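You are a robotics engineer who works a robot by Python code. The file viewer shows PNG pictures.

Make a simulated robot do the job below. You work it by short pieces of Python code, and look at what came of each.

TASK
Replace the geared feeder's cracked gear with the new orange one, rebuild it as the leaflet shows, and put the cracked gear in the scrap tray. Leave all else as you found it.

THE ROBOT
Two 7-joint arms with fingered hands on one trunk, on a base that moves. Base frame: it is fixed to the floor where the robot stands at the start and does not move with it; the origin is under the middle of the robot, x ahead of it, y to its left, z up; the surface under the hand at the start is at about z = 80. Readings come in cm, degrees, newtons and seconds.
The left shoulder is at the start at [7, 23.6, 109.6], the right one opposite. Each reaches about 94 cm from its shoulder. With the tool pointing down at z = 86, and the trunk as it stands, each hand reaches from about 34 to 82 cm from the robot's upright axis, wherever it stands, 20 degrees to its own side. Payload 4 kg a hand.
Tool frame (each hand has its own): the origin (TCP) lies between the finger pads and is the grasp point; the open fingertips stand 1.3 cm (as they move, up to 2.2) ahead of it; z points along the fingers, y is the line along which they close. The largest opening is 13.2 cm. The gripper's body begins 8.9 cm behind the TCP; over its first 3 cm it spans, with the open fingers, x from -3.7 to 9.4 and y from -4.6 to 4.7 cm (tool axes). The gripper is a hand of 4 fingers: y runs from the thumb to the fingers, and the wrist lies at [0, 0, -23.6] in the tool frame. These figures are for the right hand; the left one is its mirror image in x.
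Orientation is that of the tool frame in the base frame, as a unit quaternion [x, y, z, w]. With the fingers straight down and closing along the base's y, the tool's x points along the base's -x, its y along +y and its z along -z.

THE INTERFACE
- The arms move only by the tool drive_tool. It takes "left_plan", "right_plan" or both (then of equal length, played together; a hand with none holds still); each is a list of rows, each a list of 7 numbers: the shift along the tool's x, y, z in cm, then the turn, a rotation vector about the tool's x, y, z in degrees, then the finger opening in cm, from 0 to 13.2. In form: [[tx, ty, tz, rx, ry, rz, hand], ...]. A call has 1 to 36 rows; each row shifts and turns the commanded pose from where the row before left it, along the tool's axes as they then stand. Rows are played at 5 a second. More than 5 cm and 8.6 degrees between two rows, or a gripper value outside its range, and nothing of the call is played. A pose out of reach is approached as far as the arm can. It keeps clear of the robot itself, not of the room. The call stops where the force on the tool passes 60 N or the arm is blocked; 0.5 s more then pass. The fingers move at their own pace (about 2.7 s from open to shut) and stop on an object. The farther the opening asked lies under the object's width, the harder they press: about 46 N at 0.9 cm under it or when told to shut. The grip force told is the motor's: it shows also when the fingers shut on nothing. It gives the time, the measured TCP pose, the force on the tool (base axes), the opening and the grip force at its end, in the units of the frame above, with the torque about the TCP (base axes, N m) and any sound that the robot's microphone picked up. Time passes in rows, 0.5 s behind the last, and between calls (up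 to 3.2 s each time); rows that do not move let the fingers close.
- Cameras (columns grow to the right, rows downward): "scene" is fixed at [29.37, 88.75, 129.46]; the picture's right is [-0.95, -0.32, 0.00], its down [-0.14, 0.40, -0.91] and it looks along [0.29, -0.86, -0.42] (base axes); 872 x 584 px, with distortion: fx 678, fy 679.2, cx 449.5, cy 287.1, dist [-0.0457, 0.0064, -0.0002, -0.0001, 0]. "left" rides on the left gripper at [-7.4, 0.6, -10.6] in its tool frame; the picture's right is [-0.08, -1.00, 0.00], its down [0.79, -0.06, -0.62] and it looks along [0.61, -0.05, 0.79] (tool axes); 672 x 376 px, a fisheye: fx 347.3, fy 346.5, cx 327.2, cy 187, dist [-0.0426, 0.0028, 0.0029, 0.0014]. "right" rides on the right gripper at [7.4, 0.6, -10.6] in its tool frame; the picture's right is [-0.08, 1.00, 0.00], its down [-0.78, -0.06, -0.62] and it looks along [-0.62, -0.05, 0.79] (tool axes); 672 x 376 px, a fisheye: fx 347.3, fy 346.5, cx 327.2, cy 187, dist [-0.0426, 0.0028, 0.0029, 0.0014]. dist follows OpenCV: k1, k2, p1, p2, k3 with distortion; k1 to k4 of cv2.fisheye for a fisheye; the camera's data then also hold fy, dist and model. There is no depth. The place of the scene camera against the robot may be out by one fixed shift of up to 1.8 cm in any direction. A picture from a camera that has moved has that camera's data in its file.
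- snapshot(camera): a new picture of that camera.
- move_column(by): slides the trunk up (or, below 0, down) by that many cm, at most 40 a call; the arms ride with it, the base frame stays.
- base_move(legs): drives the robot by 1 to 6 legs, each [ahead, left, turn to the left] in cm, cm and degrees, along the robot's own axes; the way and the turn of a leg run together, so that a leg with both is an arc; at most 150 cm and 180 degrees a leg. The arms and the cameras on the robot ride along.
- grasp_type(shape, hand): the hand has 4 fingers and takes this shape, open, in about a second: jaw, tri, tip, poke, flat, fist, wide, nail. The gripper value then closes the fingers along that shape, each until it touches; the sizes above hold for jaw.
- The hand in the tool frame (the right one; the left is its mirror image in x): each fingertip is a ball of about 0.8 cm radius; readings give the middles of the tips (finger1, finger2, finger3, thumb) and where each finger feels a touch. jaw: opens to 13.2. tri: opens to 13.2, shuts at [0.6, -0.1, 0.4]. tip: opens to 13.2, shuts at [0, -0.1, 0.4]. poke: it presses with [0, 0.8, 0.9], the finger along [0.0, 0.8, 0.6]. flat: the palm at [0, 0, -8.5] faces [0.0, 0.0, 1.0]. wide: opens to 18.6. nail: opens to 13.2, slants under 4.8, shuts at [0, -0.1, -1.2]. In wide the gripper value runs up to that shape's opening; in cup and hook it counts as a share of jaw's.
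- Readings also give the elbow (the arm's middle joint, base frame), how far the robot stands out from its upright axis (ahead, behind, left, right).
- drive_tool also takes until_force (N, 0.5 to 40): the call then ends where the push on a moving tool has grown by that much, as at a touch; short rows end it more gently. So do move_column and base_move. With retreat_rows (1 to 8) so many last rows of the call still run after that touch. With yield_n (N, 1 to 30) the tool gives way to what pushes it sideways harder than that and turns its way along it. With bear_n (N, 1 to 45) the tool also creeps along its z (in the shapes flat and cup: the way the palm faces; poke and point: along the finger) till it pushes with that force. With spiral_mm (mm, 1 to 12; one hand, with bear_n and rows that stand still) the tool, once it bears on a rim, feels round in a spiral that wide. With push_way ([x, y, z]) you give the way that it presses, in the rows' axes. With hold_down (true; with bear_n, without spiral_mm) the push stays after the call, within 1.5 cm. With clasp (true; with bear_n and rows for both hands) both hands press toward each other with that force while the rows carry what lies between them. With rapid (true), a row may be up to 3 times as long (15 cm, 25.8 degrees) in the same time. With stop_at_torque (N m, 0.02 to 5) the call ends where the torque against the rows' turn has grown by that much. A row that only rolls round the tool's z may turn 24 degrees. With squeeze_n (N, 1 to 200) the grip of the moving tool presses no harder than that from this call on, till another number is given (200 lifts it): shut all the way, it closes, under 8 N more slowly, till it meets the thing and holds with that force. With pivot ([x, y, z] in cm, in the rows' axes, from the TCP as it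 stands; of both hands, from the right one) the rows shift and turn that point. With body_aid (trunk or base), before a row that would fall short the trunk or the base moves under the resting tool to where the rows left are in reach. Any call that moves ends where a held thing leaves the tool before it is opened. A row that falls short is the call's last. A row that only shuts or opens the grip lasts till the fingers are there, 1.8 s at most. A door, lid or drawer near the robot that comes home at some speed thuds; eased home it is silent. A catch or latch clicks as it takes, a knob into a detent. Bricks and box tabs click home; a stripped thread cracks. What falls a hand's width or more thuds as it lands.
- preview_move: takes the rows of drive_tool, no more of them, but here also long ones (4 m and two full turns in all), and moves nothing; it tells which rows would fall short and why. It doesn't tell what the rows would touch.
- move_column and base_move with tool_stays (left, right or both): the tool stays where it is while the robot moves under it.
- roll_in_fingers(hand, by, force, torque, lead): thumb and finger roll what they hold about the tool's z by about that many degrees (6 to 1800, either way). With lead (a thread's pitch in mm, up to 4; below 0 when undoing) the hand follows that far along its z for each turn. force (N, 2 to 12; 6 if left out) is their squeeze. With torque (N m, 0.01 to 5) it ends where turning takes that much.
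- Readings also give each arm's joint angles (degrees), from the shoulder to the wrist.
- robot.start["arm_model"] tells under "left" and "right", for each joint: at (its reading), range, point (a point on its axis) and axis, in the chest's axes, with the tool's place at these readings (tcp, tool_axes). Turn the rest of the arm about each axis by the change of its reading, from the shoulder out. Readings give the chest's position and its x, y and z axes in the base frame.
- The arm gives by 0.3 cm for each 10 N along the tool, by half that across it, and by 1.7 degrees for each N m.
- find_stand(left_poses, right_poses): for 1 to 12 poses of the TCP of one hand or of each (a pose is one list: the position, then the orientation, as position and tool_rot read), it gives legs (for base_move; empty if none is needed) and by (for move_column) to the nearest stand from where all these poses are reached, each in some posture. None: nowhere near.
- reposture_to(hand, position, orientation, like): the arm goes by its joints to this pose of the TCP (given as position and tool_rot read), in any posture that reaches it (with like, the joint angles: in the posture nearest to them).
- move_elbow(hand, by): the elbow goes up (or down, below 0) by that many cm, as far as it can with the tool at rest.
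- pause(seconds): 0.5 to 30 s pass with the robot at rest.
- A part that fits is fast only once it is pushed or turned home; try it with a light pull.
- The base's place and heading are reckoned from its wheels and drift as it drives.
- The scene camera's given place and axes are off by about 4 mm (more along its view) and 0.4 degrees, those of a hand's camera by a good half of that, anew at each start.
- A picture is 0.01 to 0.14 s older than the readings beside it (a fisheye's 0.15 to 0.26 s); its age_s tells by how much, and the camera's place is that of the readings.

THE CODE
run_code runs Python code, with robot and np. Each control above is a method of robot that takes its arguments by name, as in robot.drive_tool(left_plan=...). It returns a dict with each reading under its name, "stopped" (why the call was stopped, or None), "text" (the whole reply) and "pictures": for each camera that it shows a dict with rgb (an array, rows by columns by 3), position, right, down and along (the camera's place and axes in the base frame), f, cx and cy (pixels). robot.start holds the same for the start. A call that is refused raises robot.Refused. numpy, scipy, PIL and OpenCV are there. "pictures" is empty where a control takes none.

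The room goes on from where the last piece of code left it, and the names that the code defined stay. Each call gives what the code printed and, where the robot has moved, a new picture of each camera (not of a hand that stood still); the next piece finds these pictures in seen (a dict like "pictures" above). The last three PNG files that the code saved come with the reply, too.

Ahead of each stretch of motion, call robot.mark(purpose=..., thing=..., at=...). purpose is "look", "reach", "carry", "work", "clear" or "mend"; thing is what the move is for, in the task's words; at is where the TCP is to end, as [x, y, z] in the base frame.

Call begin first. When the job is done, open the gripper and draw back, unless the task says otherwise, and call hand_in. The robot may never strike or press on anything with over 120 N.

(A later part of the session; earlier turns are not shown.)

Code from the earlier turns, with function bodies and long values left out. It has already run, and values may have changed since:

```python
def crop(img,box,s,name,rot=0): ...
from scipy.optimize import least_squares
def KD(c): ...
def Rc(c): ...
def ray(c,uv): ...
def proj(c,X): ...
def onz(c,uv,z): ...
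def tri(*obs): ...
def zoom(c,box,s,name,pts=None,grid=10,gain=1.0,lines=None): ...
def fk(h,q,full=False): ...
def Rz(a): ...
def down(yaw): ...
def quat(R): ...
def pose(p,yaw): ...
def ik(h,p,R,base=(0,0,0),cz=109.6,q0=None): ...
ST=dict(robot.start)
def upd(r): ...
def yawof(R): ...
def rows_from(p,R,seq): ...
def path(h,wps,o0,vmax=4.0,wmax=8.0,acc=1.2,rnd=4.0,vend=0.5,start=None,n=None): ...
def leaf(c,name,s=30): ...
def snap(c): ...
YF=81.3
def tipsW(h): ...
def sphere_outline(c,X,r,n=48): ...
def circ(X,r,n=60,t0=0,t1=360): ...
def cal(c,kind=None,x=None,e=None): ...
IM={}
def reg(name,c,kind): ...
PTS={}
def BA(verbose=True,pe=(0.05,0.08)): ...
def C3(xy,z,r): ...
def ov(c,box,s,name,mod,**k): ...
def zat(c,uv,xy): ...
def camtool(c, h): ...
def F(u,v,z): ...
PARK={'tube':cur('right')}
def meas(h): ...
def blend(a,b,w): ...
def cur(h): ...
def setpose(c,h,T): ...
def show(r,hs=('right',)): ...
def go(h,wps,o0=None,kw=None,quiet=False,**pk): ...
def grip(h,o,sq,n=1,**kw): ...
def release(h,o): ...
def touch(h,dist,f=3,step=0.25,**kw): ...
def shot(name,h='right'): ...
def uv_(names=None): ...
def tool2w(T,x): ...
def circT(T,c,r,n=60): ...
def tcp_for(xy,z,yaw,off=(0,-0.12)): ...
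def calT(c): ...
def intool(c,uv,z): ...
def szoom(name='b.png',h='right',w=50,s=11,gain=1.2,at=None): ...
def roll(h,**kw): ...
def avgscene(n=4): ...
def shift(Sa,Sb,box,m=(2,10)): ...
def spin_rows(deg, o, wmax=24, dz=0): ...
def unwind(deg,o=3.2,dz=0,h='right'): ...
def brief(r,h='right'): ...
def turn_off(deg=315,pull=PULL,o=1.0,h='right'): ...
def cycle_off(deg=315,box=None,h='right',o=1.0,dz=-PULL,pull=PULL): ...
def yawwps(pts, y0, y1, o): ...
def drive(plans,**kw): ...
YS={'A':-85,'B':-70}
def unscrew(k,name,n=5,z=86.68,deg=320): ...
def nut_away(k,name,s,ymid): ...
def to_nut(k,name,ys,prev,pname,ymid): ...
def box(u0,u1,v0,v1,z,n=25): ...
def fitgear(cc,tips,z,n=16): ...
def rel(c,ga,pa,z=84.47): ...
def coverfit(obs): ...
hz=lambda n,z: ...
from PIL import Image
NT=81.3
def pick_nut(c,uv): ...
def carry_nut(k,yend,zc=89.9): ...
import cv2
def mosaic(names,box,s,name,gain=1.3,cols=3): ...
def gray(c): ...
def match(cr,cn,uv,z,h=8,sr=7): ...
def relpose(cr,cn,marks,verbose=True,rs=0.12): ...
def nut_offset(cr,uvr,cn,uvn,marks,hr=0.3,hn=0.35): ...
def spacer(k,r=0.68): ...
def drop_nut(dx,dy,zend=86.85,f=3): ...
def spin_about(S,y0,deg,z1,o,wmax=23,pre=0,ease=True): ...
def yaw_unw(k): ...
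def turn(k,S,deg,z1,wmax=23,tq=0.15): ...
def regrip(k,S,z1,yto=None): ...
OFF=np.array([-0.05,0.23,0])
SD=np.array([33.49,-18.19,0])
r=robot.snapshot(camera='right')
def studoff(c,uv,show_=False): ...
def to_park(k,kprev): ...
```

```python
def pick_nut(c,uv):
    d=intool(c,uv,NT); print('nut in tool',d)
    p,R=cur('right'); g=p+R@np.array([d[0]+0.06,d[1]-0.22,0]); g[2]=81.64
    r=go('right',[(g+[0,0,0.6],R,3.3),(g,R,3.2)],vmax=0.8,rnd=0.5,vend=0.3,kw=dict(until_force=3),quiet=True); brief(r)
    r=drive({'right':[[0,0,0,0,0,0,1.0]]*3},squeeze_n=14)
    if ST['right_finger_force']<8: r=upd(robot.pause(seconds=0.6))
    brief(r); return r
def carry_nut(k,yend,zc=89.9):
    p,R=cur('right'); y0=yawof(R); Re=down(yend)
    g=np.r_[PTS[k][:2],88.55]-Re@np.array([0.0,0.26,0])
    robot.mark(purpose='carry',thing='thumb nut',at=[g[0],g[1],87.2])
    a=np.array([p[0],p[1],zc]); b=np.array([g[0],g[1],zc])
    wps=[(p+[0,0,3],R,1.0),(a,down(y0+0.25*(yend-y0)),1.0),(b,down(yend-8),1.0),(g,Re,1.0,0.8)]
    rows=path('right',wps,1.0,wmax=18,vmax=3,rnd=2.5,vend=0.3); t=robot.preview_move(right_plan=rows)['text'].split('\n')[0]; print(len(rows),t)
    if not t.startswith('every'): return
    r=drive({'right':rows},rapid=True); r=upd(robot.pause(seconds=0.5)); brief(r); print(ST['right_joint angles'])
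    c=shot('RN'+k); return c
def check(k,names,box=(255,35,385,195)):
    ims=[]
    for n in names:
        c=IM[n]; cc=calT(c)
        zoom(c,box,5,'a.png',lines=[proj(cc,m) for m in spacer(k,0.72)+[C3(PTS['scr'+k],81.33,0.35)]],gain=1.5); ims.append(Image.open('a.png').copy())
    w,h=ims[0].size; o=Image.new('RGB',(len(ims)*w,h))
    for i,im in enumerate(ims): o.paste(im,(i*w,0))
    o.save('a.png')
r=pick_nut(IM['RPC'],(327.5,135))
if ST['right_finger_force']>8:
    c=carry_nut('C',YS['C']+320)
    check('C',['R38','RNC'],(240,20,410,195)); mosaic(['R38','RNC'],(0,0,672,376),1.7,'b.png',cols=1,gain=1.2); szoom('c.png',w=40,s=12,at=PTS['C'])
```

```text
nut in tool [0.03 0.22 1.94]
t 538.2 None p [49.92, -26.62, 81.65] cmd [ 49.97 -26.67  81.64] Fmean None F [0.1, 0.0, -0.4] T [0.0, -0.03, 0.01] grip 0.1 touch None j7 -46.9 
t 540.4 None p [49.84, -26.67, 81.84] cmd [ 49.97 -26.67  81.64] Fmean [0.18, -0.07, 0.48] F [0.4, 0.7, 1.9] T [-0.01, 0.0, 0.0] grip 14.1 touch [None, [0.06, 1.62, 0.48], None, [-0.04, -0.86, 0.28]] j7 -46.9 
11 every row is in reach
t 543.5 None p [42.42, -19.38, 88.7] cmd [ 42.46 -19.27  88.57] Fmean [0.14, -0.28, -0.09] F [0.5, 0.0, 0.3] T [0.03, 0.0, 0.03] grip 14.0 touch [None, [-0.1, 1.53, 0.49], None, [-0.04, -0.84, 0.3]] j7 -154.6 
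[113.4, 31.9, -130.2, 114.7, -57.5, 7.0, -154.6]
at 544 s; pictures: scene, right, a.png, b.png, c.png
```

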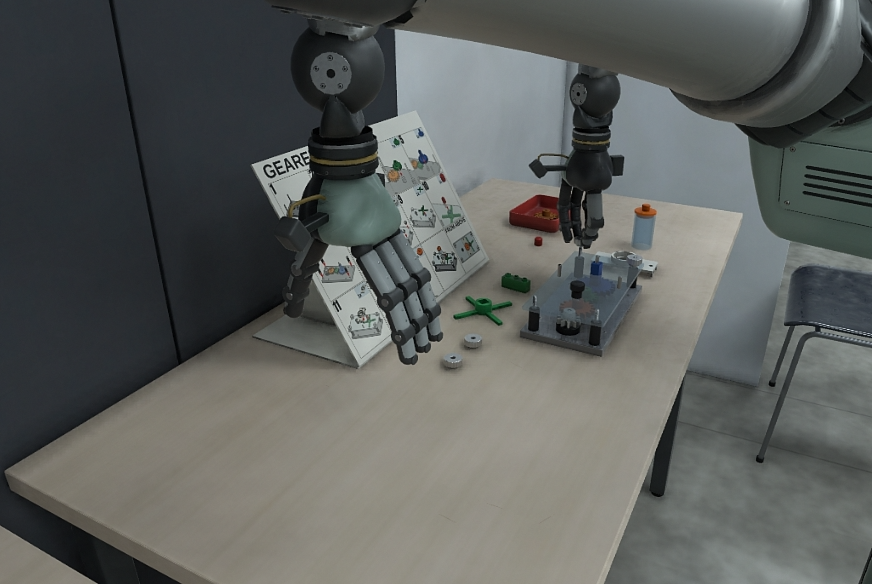

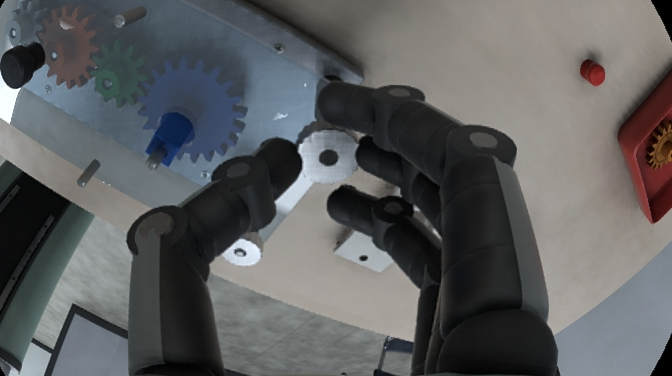

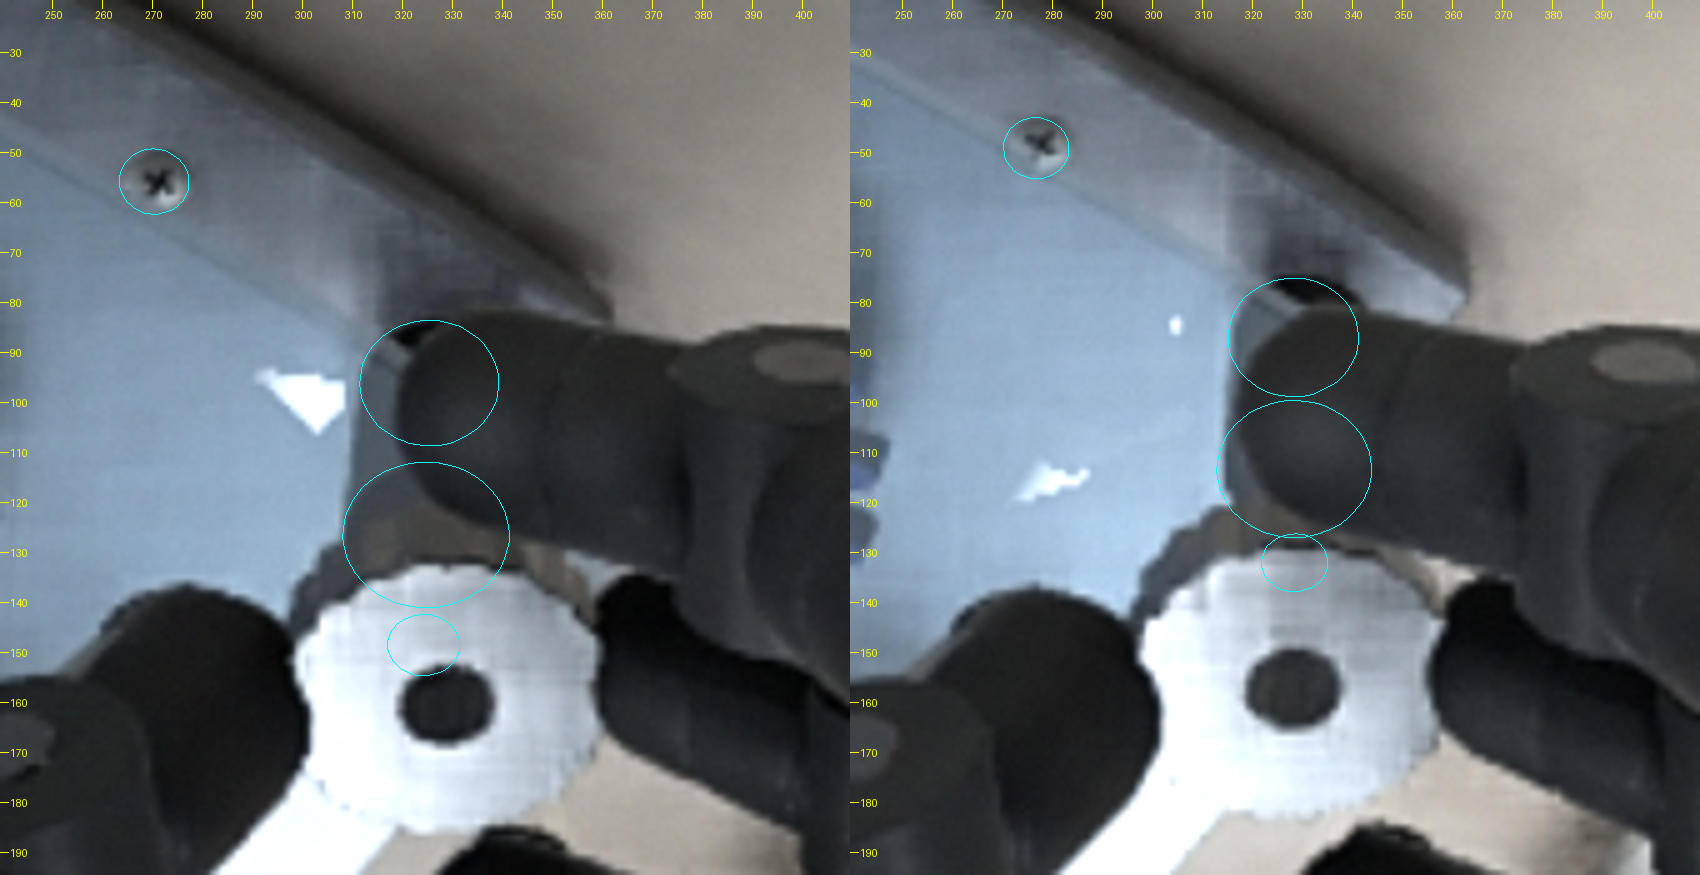

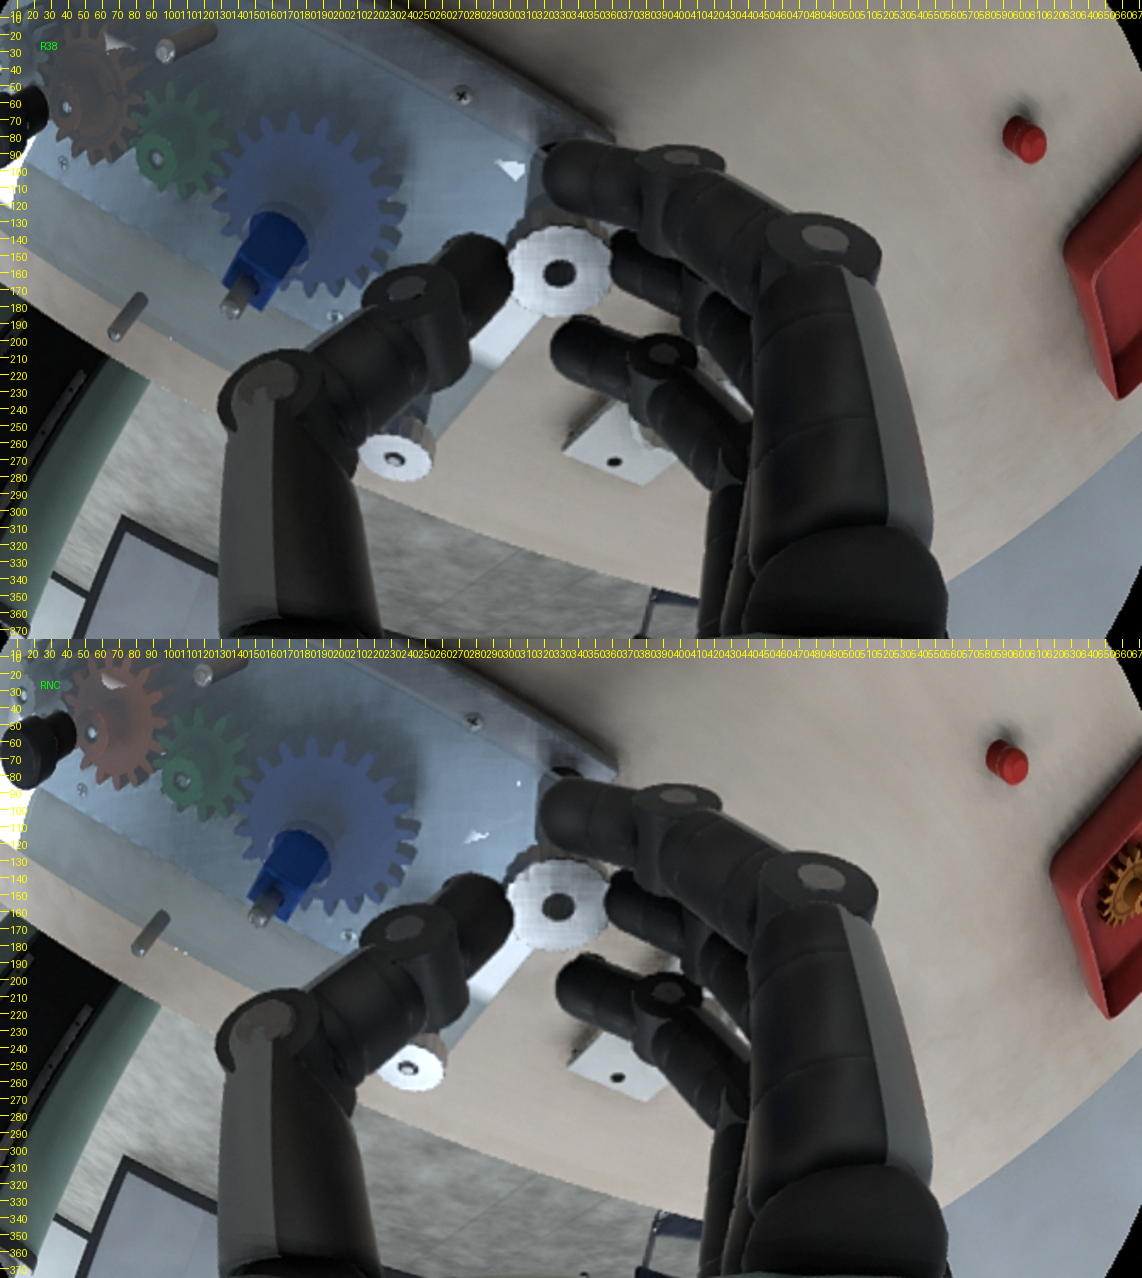

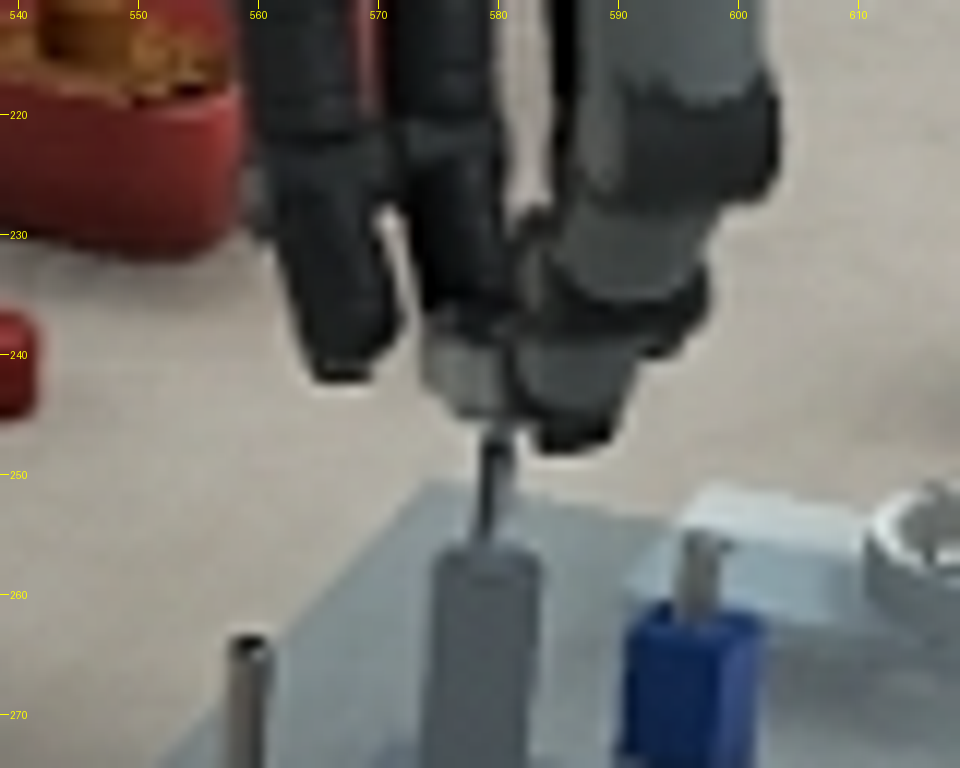

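```python
def pnp(c,pts,ps=0.15,rs=0.12):
    X=np.array([PTS[n] if isinstance(n,str) else n for n,uv in pts]); Q=np.array([uv for n,uv in pts],float)
    f=lambda e:np.r_[((proj(cal(c,e=e),X)-Q)/0.6).ravel(),e[:3]/ps,e[3:]/rs]
    s=least_squares(f,np.zeros(6),loss='soft_l1'); cc=cal(c,e=s.x)
    print('err',np.round(s.x,2),'res',np.round(proj(cc,X)-Q,1).tolist()); return cc
def stud_off(k,c,cc,uv,hn=0.35):
    dz=cc['position'][2]-calT(c)['position'][2]
    nt=onz(cc,uv,c['tool'][0][2]+dz-hn)
    for n in (k,'st'+k): print(n,np.round((PTS[n]-nt)@c['tool'][1],2))
c=IM['RNC']; zoom(c,(40,40,270,275),5,'a.png',gain=1.3)
cc=pnp(c,[('scrC',(277.5,48.3)),('scrD',(205,174.5)),('axtop',(152.5,163.5)),('D',(240,252.3)),('gax',(107,83.5)),('axle',(54,55.5))])
stud_off('C',c,cc,(328.2,157.3))
mk=[((271.5,56),81.33),((197.5,186),81.33),((137,182),88.2),((361.5,271),81.3),((601,82),81.2),((92.5,93.5),84.45),((232,270),86.5)]
d=nut_offset(IM['R38'],(328.8,160.5),c,(328.2,157.3),mk)
```

```text
err [-0.08 -0.   -0.08  0.01 -0.01  0.2 ] res [[0.5, 1.7], [0.8, 0.0], [-1.1, 0.5], [-0.4, -1.2], [0.1, -0.2], [-0.2, -0.5]]
C [0.05 0.1  1.81]
stC [0.03 0.16 1.83]
7 marks; err [-0.04  0.01  0.03 -0.04  0.01  0.2 ] res [[-0.2, 0.3], [3.1, -7.0], [0.2, -0.4], [-0.0, 0.3], [0.0, 0.1], [-0.5, 0.1], [-0.1, 0.1]] [0.94, 0.86, 0.97, 0.98, 0.99, 0.84, 0.98]
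stud [ 42.47 -19.73  86.99] nut [ 42.44 -19.49  88.26] move [ 0.03 -0.24  0.  ] in tool [-0.1   0.22  0.  ]
at 544 s; pictures: a.png
```

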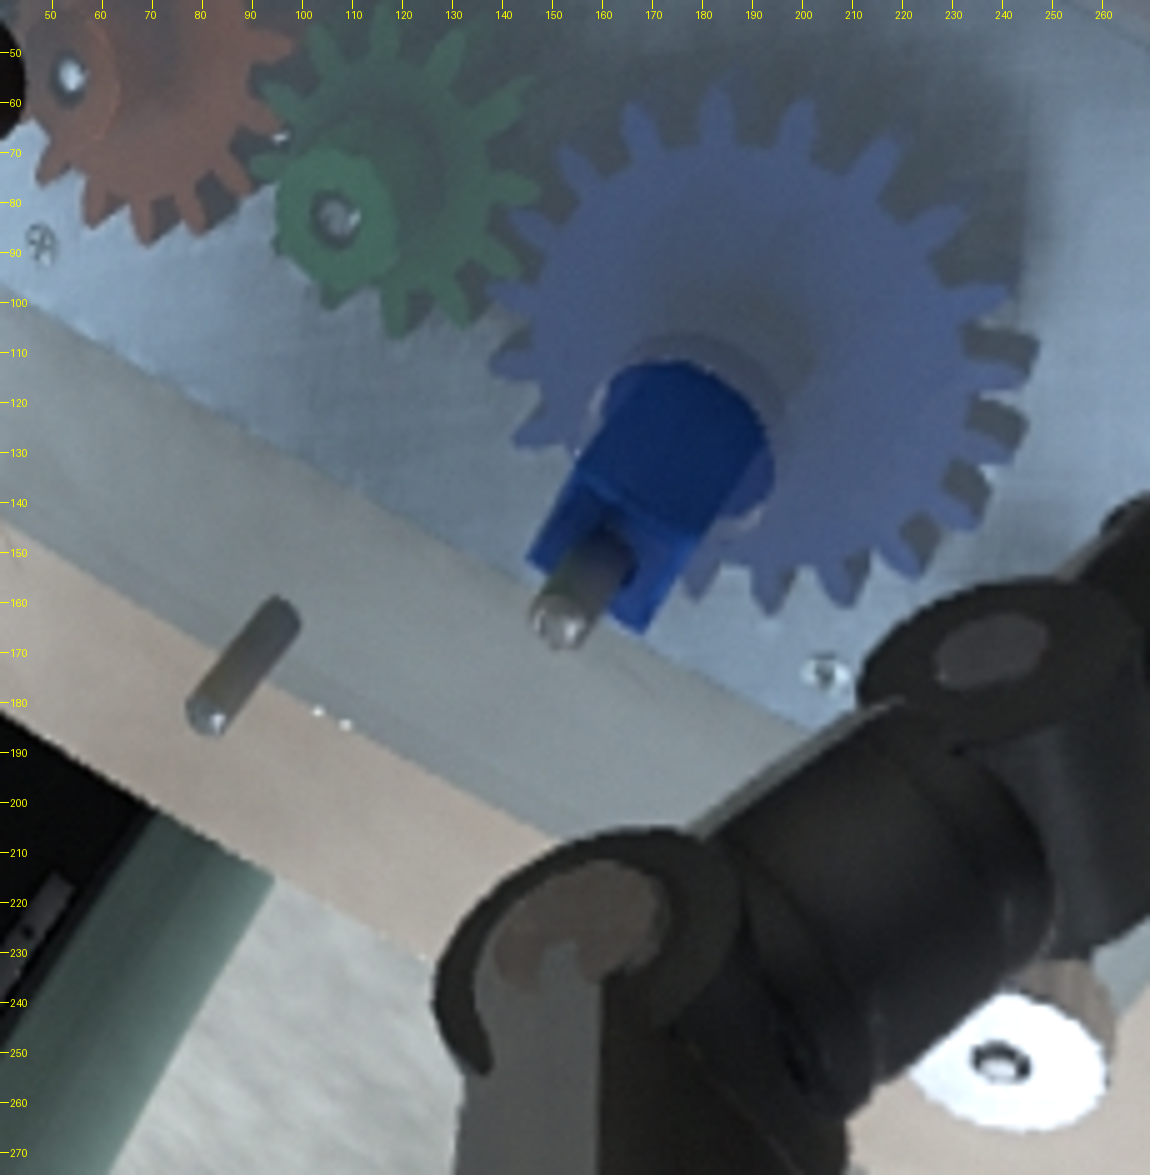

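```python
robot.mark(purpose='work',thing='thumb nut',at=[*PTS['C'][:2],86.7])
r=drop_nut(-0.02,0.13)
shot('R68'); mosaic(['RNC','R68'],(250,40,410,220),4.5,'a.png')
print(cur('right')[0]+cur('right')[1]@OFF, meas('right')[0]+cur('right')[1]@OFF)
```

```text
stopped in row 9 (right hand): the force on the tool changed by as much as was asked; the commanded pose now lies on the row's line, as far along as the tool got
t 546.5 None p [42.54, -19.36, 87.19] cmd [ 42.52 -19.38  87.19] Fmean [-0.78, -0.7, 1.02] F [-1.2, 0.3, 0.0] T [-0.02, -0.01, 0.01] grip 14.0 touch [None, [0.02, 1.45, 0.49], None, [-0.03, -0.93, 0.3]] j7 -155.3 
F tool [-1.   0.2 -1. ]
[ 42.59 -19.61  87.19] [ 42.61 -19.58  87.19]
at 547 s; pictures: scene, right, a.png
```

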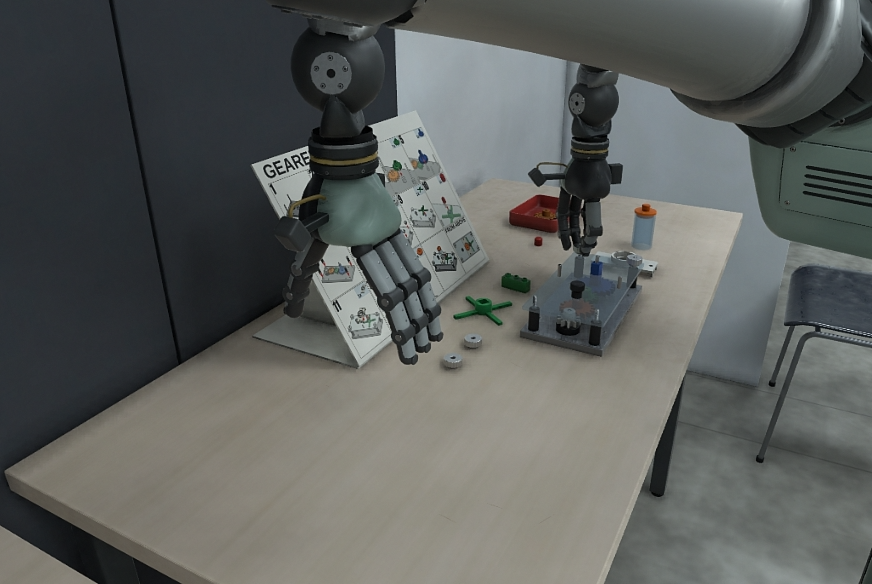

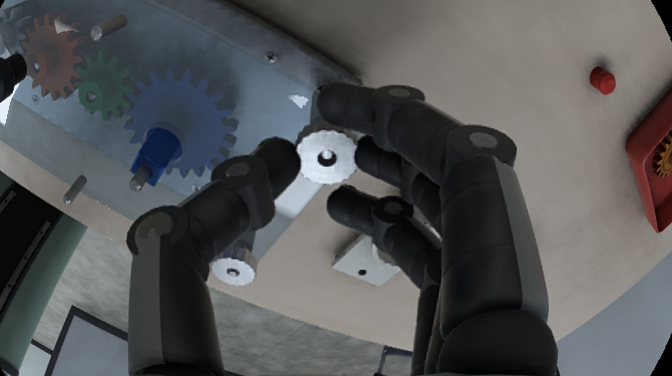

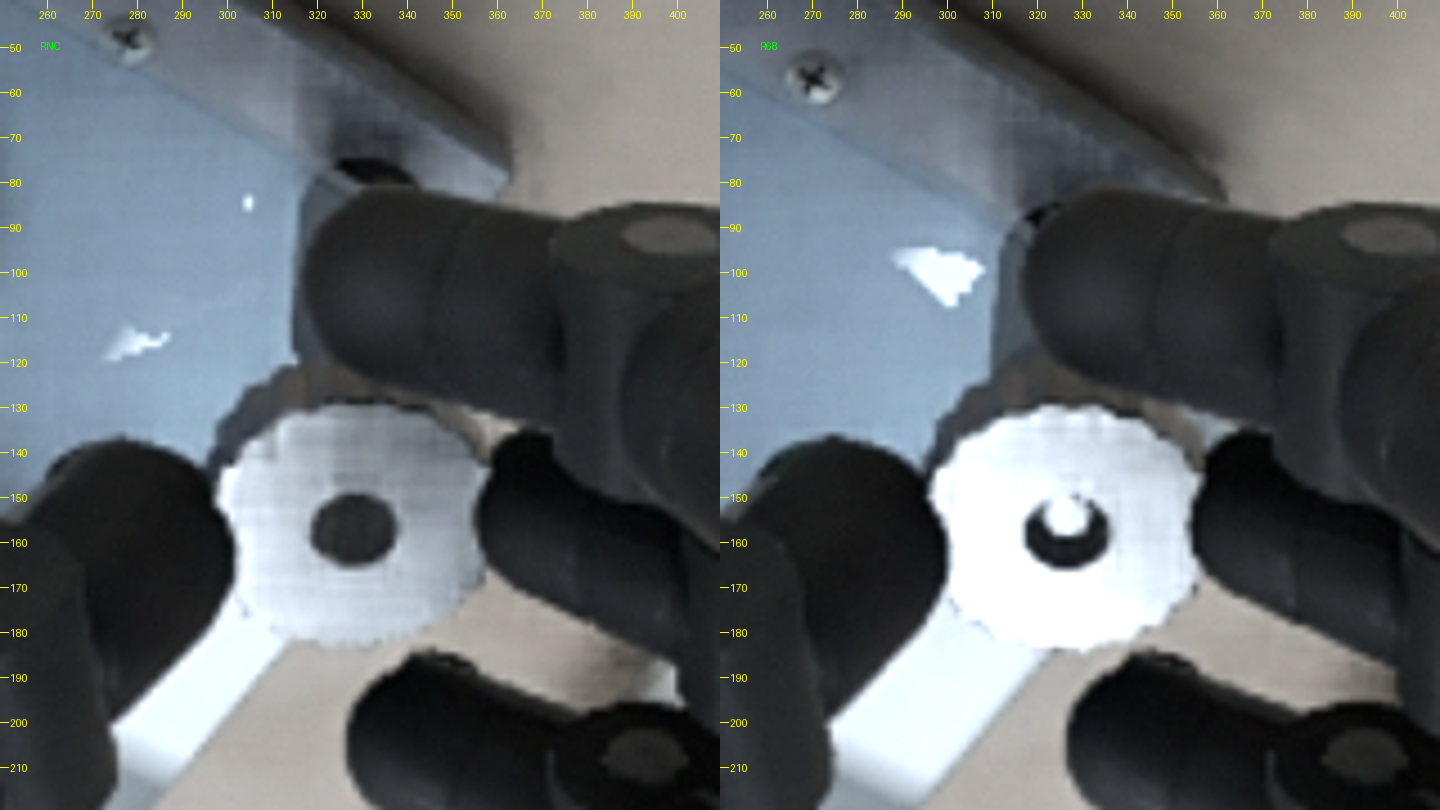

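```python
def hstud(n):
    try:
        o=studoff(IM[n],np.array([330.,160.5])); print('   ',o); return float(o[2].split()[-1])
    except Exception as e: print('   no stud reading'); return None
def run_down(k,S):
    z=cur('right')[0][2]; names=[]
    for i in range(4):
        if i:
            r=regrip(k,S,(87.0,86.9,86.8)[i-1])
            if r['stopped']: return names,None
            z=cur('right')[0][2]
        r=turn(k,S,320,z-(0.11 if i==0 else 0.085),tq=0.14); n='Rs%s%d'%(k,i); shot(n); names.append(n); h=hstud(n)
        if r['stopped']: return names,None
    return names,h
def snug(k,S,h):
    deg=float(np.clip((0.133-h)*3600+25,90,320)); print('last stroke',deg)
    r=regrip(k,S,86.73,yto=yaw_unw(k)+deg)
    if r['stopped']: brief(r); return
    r=turn(k,S,deg,86.69,wmax=13,tq=0.1); shot('Rs%s4'%k); hstud('Rs%s4'%k); return r
SC=np.array([42.58,-19.60,0])
names,h=run_down('C',SC)
if h is not None and h>0.05:
    r=snug('C',SC,h); names.append('RsC4')
mosaic(names,(290,120,370,200),4,'a.png',cols=5)
```

```text
t 549.9 None p [42.2, -19.65, 87.09] cmd [ 42.35 -19.5   87.08] Fmean None F [3.7, -1.5, 1.4] T [0.01, -0.05, 0.05] grip 14.3 touch [None, [0.04, 1.49, 0.52], None, [-0.01, -0.93, 0.31]] j7 159.8 
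   turned 320 F tool [-0.1  4.  -1.4]
    (array([328.2, 158. ]), array([-2.85, -2.7 ]), 'stud above nut top -0.186')
t 559.9 None p [42.3, -19.35, 86.87] cmd [ 42.37 -19.45  86.91] Fmean None F [-1.4, 0.2, 1.7] T [-0.03, -0.09, 0.04] grip 14.2 touch [None, [0.02, 1.7, 0.62], None, [0.03, -0.8, 0.35]] j7 159.6 
   turned 320 F tool [-0.3 -1.4 -1.7]
    (array([331.7, 161. ]), array([-0.06, -1.28]), 'stud above nut top -0.087')
t 569.8 None p [42.25, -19.41, 86.67] cmd [ 42.36 -19.46  86.79] Fmean None F [-1.6, 0.7, -0.4] T [-0.01, -0.06, 0.05] grip 14.0 touch [None, [-0.04, 1.59, 0.53], None, [-0.01, -0.85, 0.24]] j7 159.3 
   turned 320 F tool [ 0.1 -1.7  0.4]
    (array([331.2, 161.8]), array([-0.15, -0.05]), 'stud above nut top -0.003')
t 579.7 None p [42.32, -19.41, 86.64] cmd [ 42.37 -19.46  86.69] Fmean None F [-2.8, 1.0, 3.9] T [0.0, -0.08, 0.01] grip 14.4 touch [None, [-0.04, 1.73, 0.63], None, [0.04, -0.84, 0.31]] j7 159.4 
   turned 320 F tool [-0.  -3.  -3.9]
    (array([332.4, 162. ]), array([-0.24,  1.09]), 'stud above nut top 0.074')
last stroke 237.40000000000003
t 590.1 stopped in row 18 (right hand): the torque grew by the amount asked; the commanded pose is now the measured one p [42.3, -19.55, 86.68] cmd [ 42.34 -19.59  86.69] Fmean None F [-0.1, -0.3, 0.2] T [0.02, -0.04, 0.01] grip 14.4 touch [None, [0.05, 1.61, 0.75], None, [-0.04, -0.88, 0.11]] j7 127.8 
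   turned 206 F tool [-0.3 -0.2 -0.2]
    (array([330.7, 162.1]), array([-0.38,  1.57]), 'stud above nut top 0.107')
at 590 s; pictures: scene, right, a.png
```

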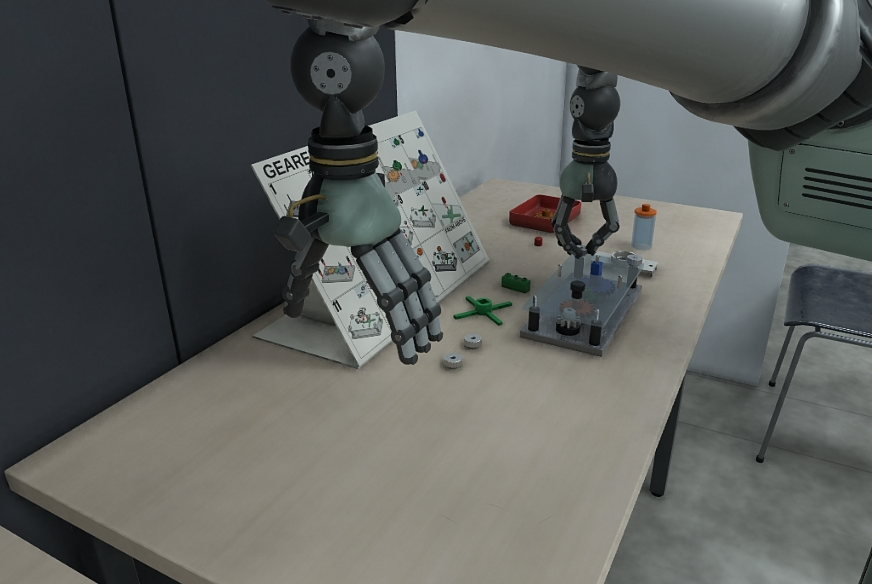

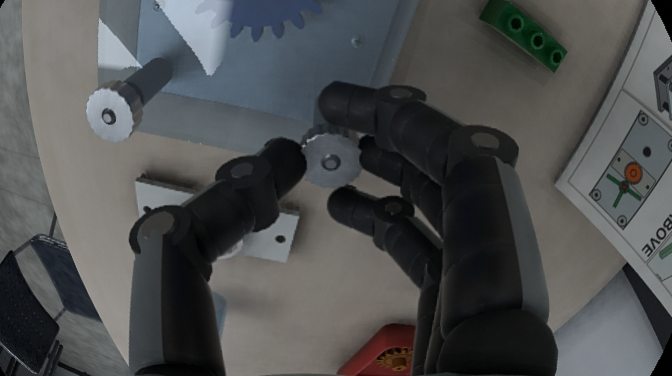

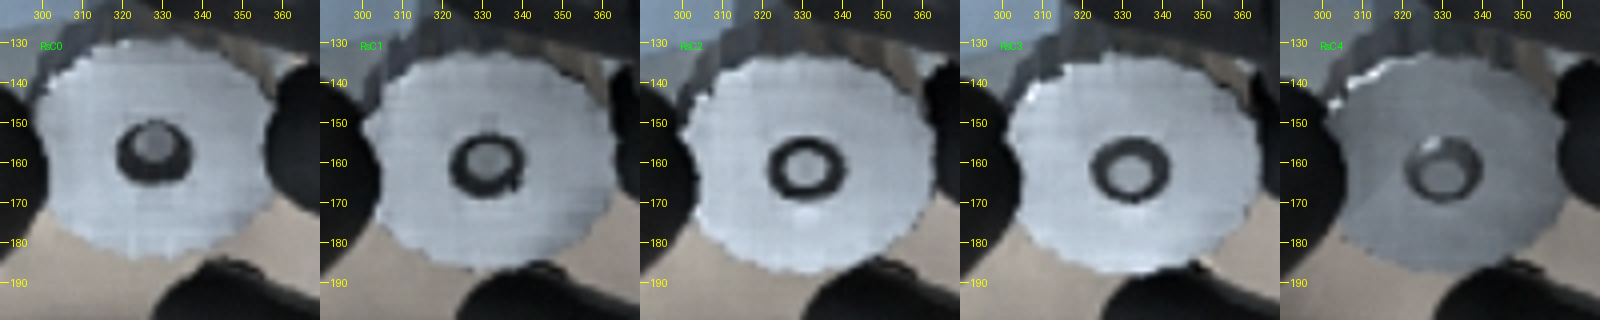

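```python
c=to_park('B','C'); hstud('RTC')
```

```text
16 every row is in reach
t 595.8 None p [54.52, 13.24, 83.3] cmd [54.54 13.16 83.21] Fmean [0.09, 0.16, -0.04] F [-1.0, 0.0, 0.4] T [0.04, 0.0, 0.0] grip 0.0 touch None j7 -10.5 
    (array([330.42, 161.74]), None)
   no stud reading
at 596 s; pictures: scene, right, a.png
```

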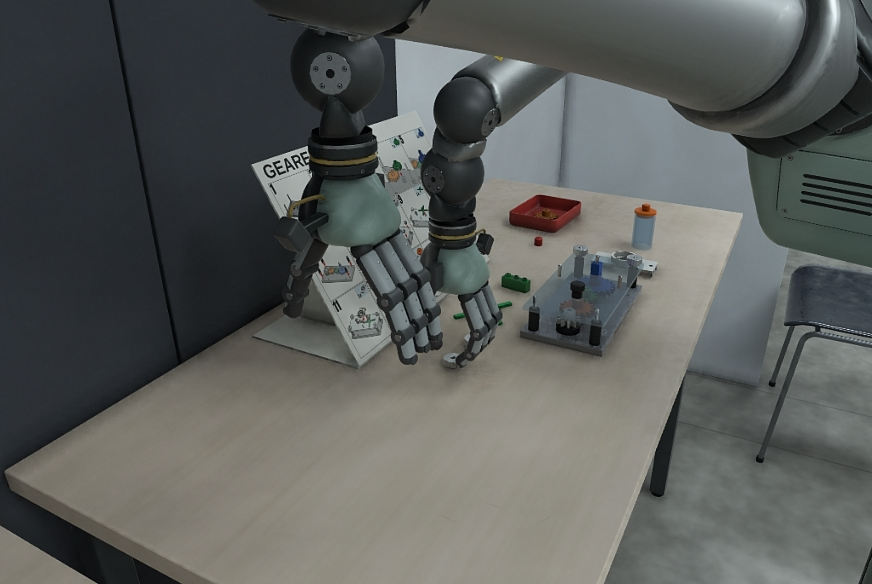

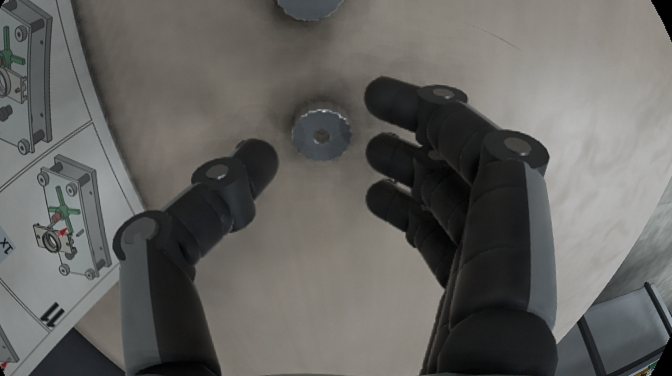

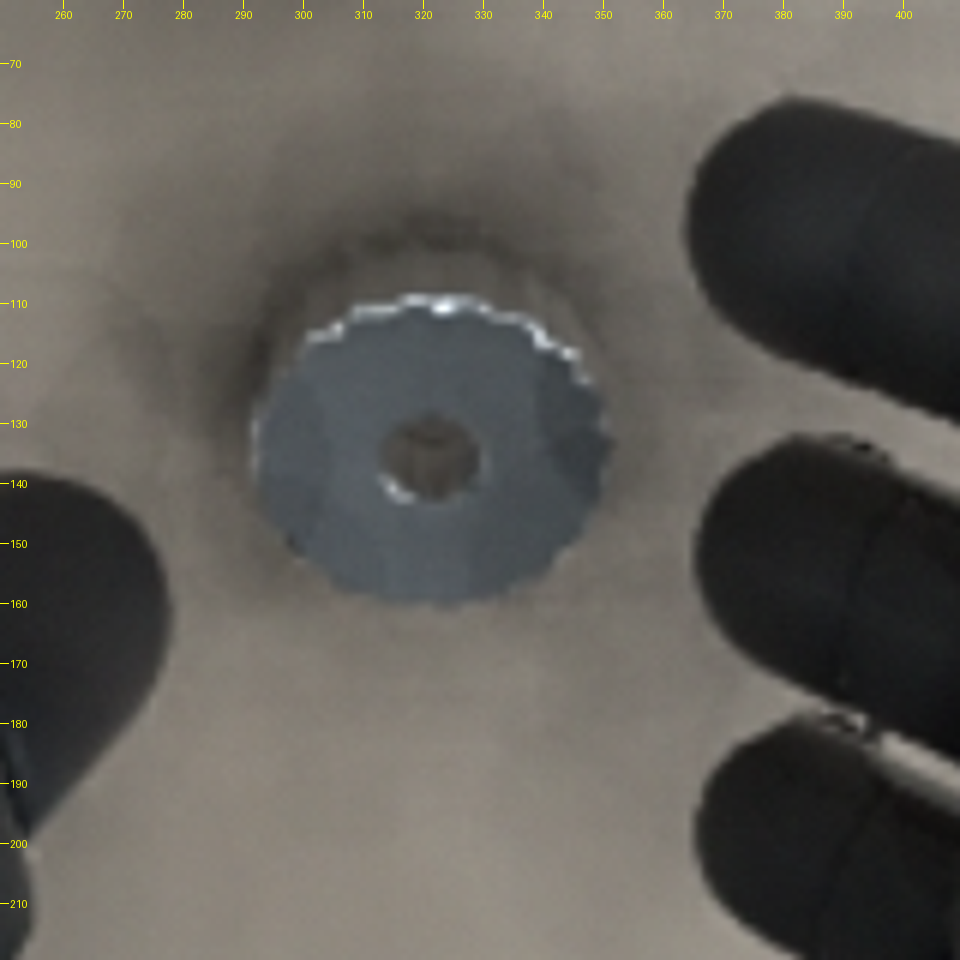

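```python
r=pick_nut(IM['RPB'],(321.2,135.8))
if ST['right_finger_force']>8:
    c=carry_nut('B',YS['B']+320)
    check('B',['R36','RNB'],(240,20,410,195)); mosaic(['R36','RNB'],(0,0,672,376),1.7,'b.png',cols=1,gain=1.2); szoom('c.png',w=40,s=12,at=PTS['B'])
    print(IM['R36']['tool'][0],yawof(IM['R36']['tool'][1]))
```

```text
nut in tool [ 0.02 -0.04  1.93]
t 597.0 None p [54.75, 13.24, 81.56] cmd [54.78 13.08 81.63] Fmean None F [-0.3, 1.5, 0.1] T [0.01, 0.02, 0.01] grip 0.1 touch None j7 -12.8 
t 598.5 None p [54.71, 13.22, 81.61] cmd [54.78 13.08 81.63] Fmean [-0.04, 0.01, 0.25] F [-0.3, 0.0, 0.7] T [0.02, 0.0, 0.01] grip 13.8 touch [None, [-0.01, 1.71, 0.47], None, [0.06, -0.86, 0.33]] j7 -12.7 
14 every row is in reach
t 602.2 None p [36.25, 3.01, 88.5] cmd [36.41  3.08 88.54] Fmean [0.05, -0.01, -0.03] F [0.4, -0.4, 0.1] T [-0.04, -0.03, 0.01] grip 14.2 touch [None, [-0.01, 1.58, 0.6], None, [0.04, -0.74, 0.39]] j7 -149.6 
[125.4, -6.1, -130.3, 126.9, -35.7, 6.5, -149.6]
[36.57  3.04 87.22] -110.06833673799976
at 602 s; pictures: scene, right, a.png, b.png, c.png
```

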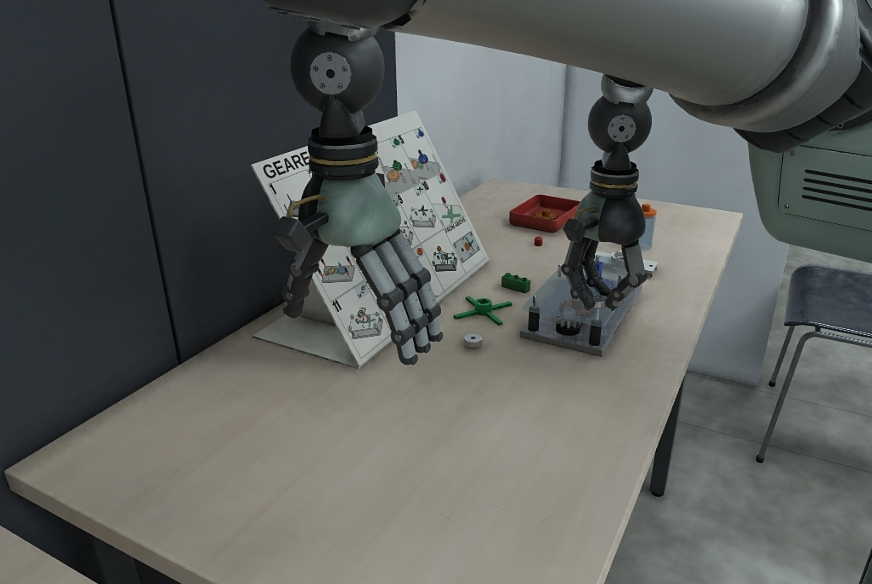

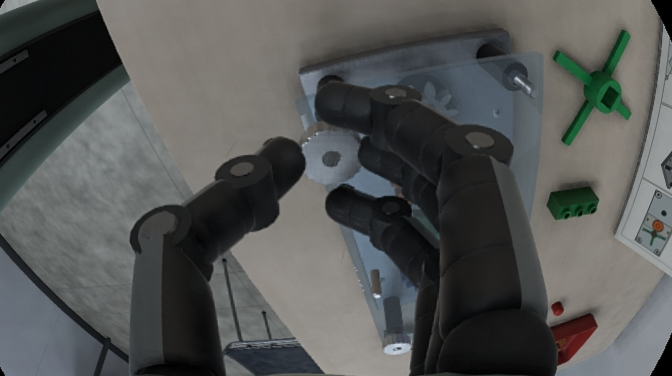

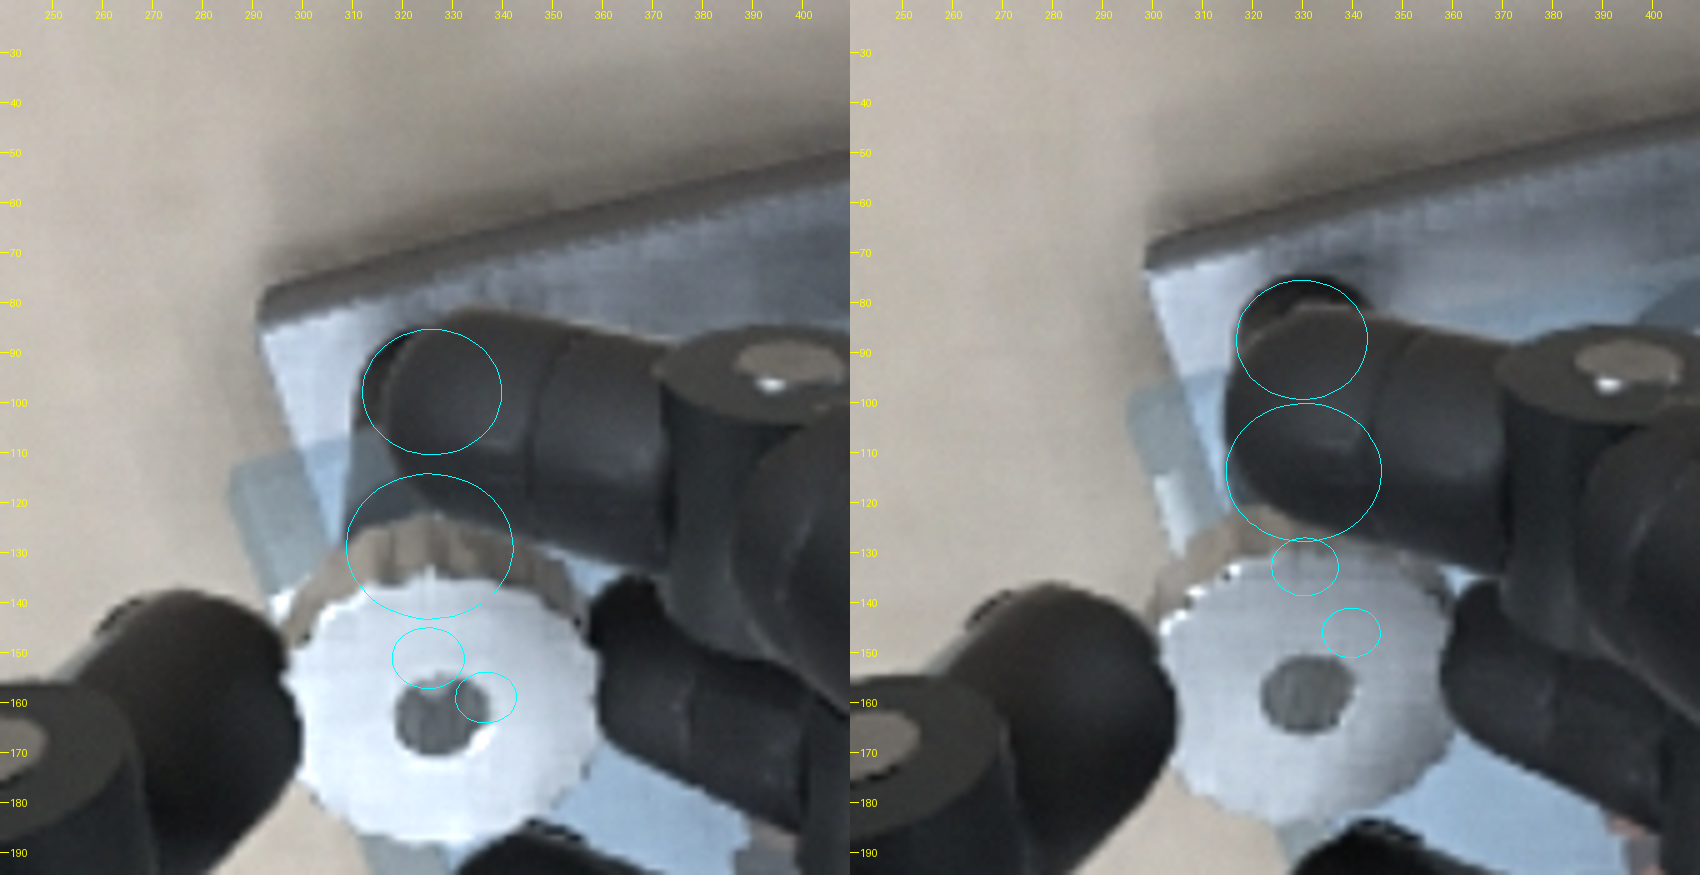

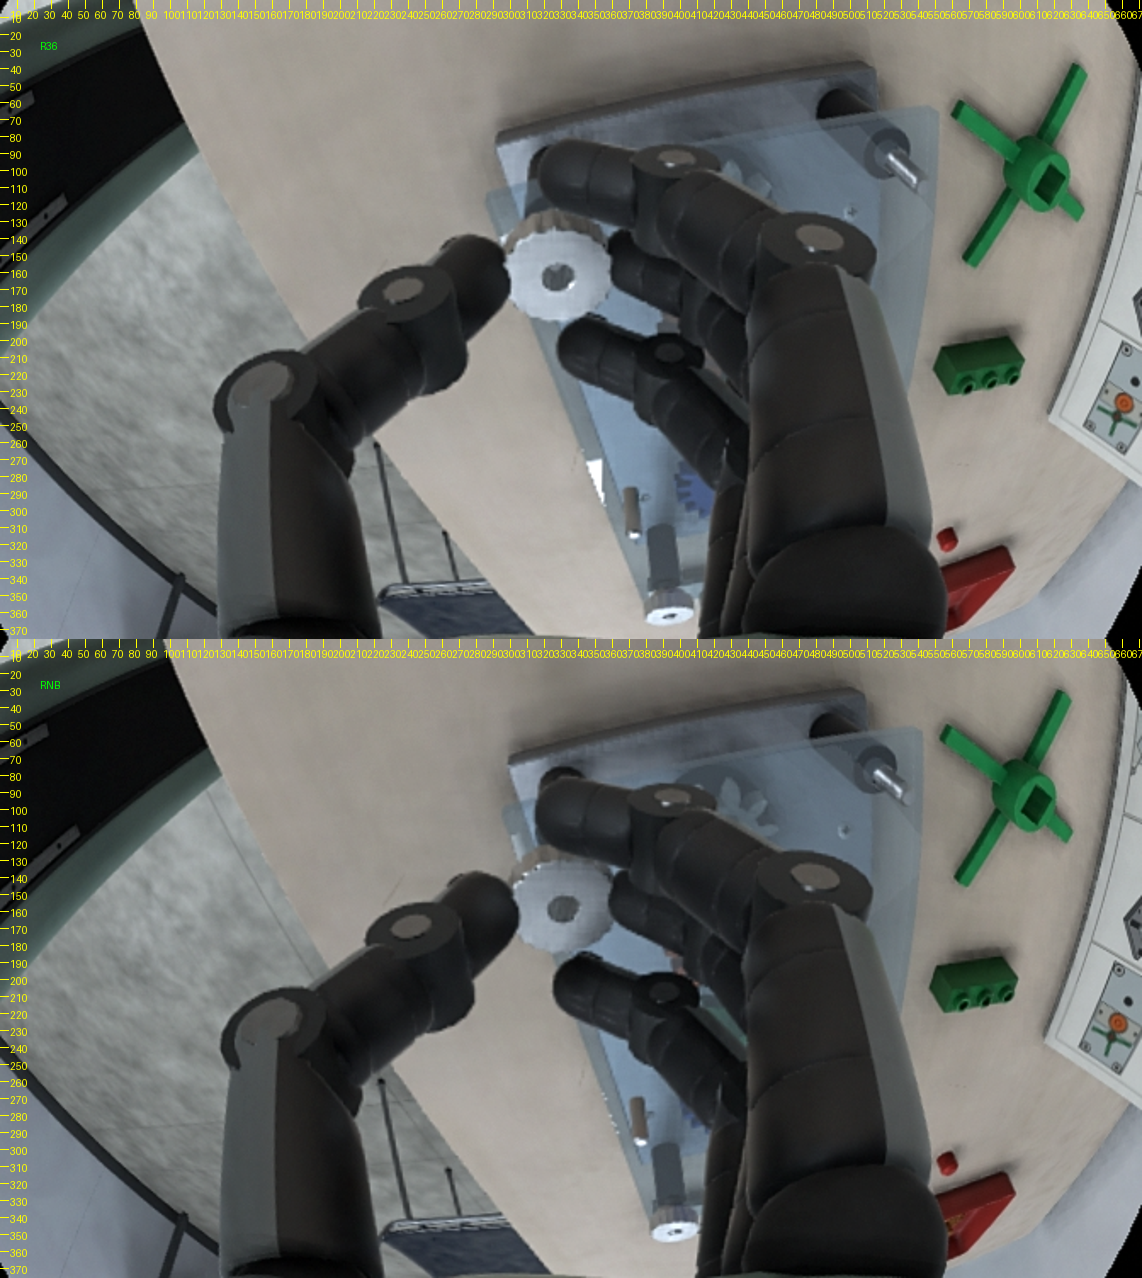

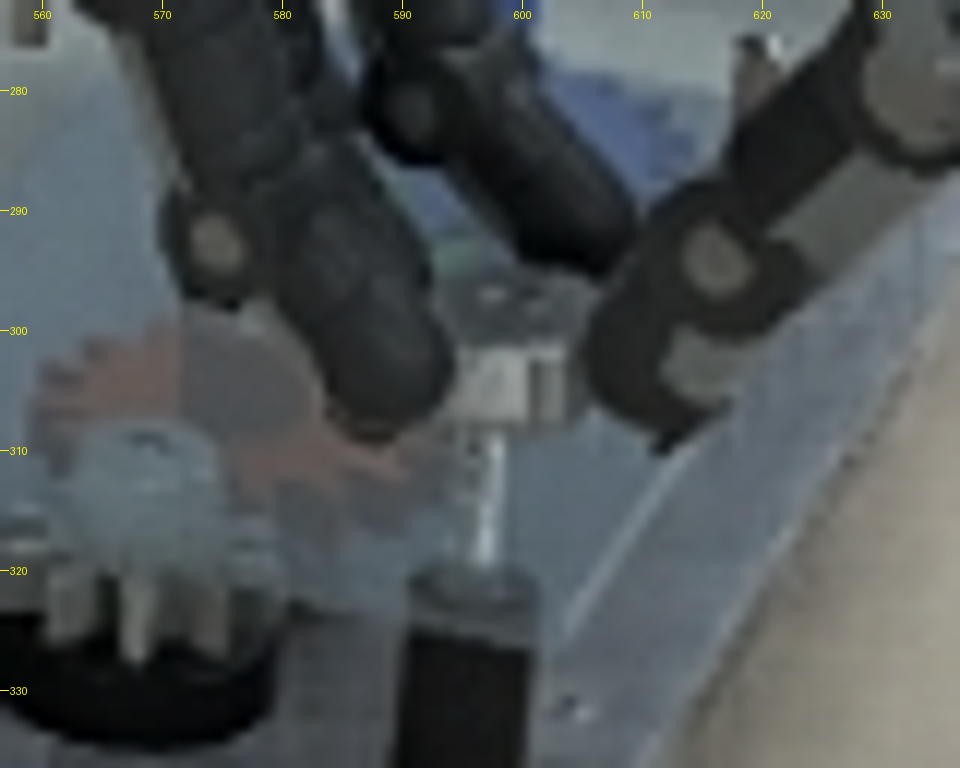

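```python
c=IM['RNB']; zoom(c,(470,30,560,130),8,'a.png',gain=1.3); zoom(c,(355,255,425,365),8,'b.png',gain=1.3)
mk=[((500,124.5),81.33),((292,86),81.3),((540,108),86.5),((394,362),86.5),((570,227),82),((566,63),80.7),((571,153),80.7),((618,108),82)]
d=nut_offset(IM['R36'],(327.7,163),c,(331,158.5),mk)
cc=pnp(c,[('scrA',(496.5,113)),('stA',(532.5,94)),('D',(397,348)),('dowN',(376.7,295.5))])
stud_off('B',c,cc,(331,158.5))
```

```text
8 marks; err [-0.03  0.07  0.04  0.04 -0.17  0.07] res [[8.5, -8.2], [0.0, -0.0], [0.1, 0.7], [-0.3, 0.0], [0.0, 0.2], [-0.2, -0.1], [-0.3, -0.1], [-0.1, -0.0]] [0.87, 0.98, 0.89, 0.94, 0.98, 0.98, 0.99, 0.98]
stud [36.67  2.71 86.92] nut [36.54  2.8  88.2 ] move [ 0.13 -0.09  0.  ] in tool [-0.04  0.16 -0.  ]
err [-0.07  0.06  0.11  0.02 -0.03 -0.  ] res [[0.1, -1.2], [-0.2, 0.5], [-0.3, 0.0], [0.3, 0.1]]
B [0.28 0.09 1.59]
stB [0.2  0.12 1.57]
at 602 s; pictures: a.png, b.png
```

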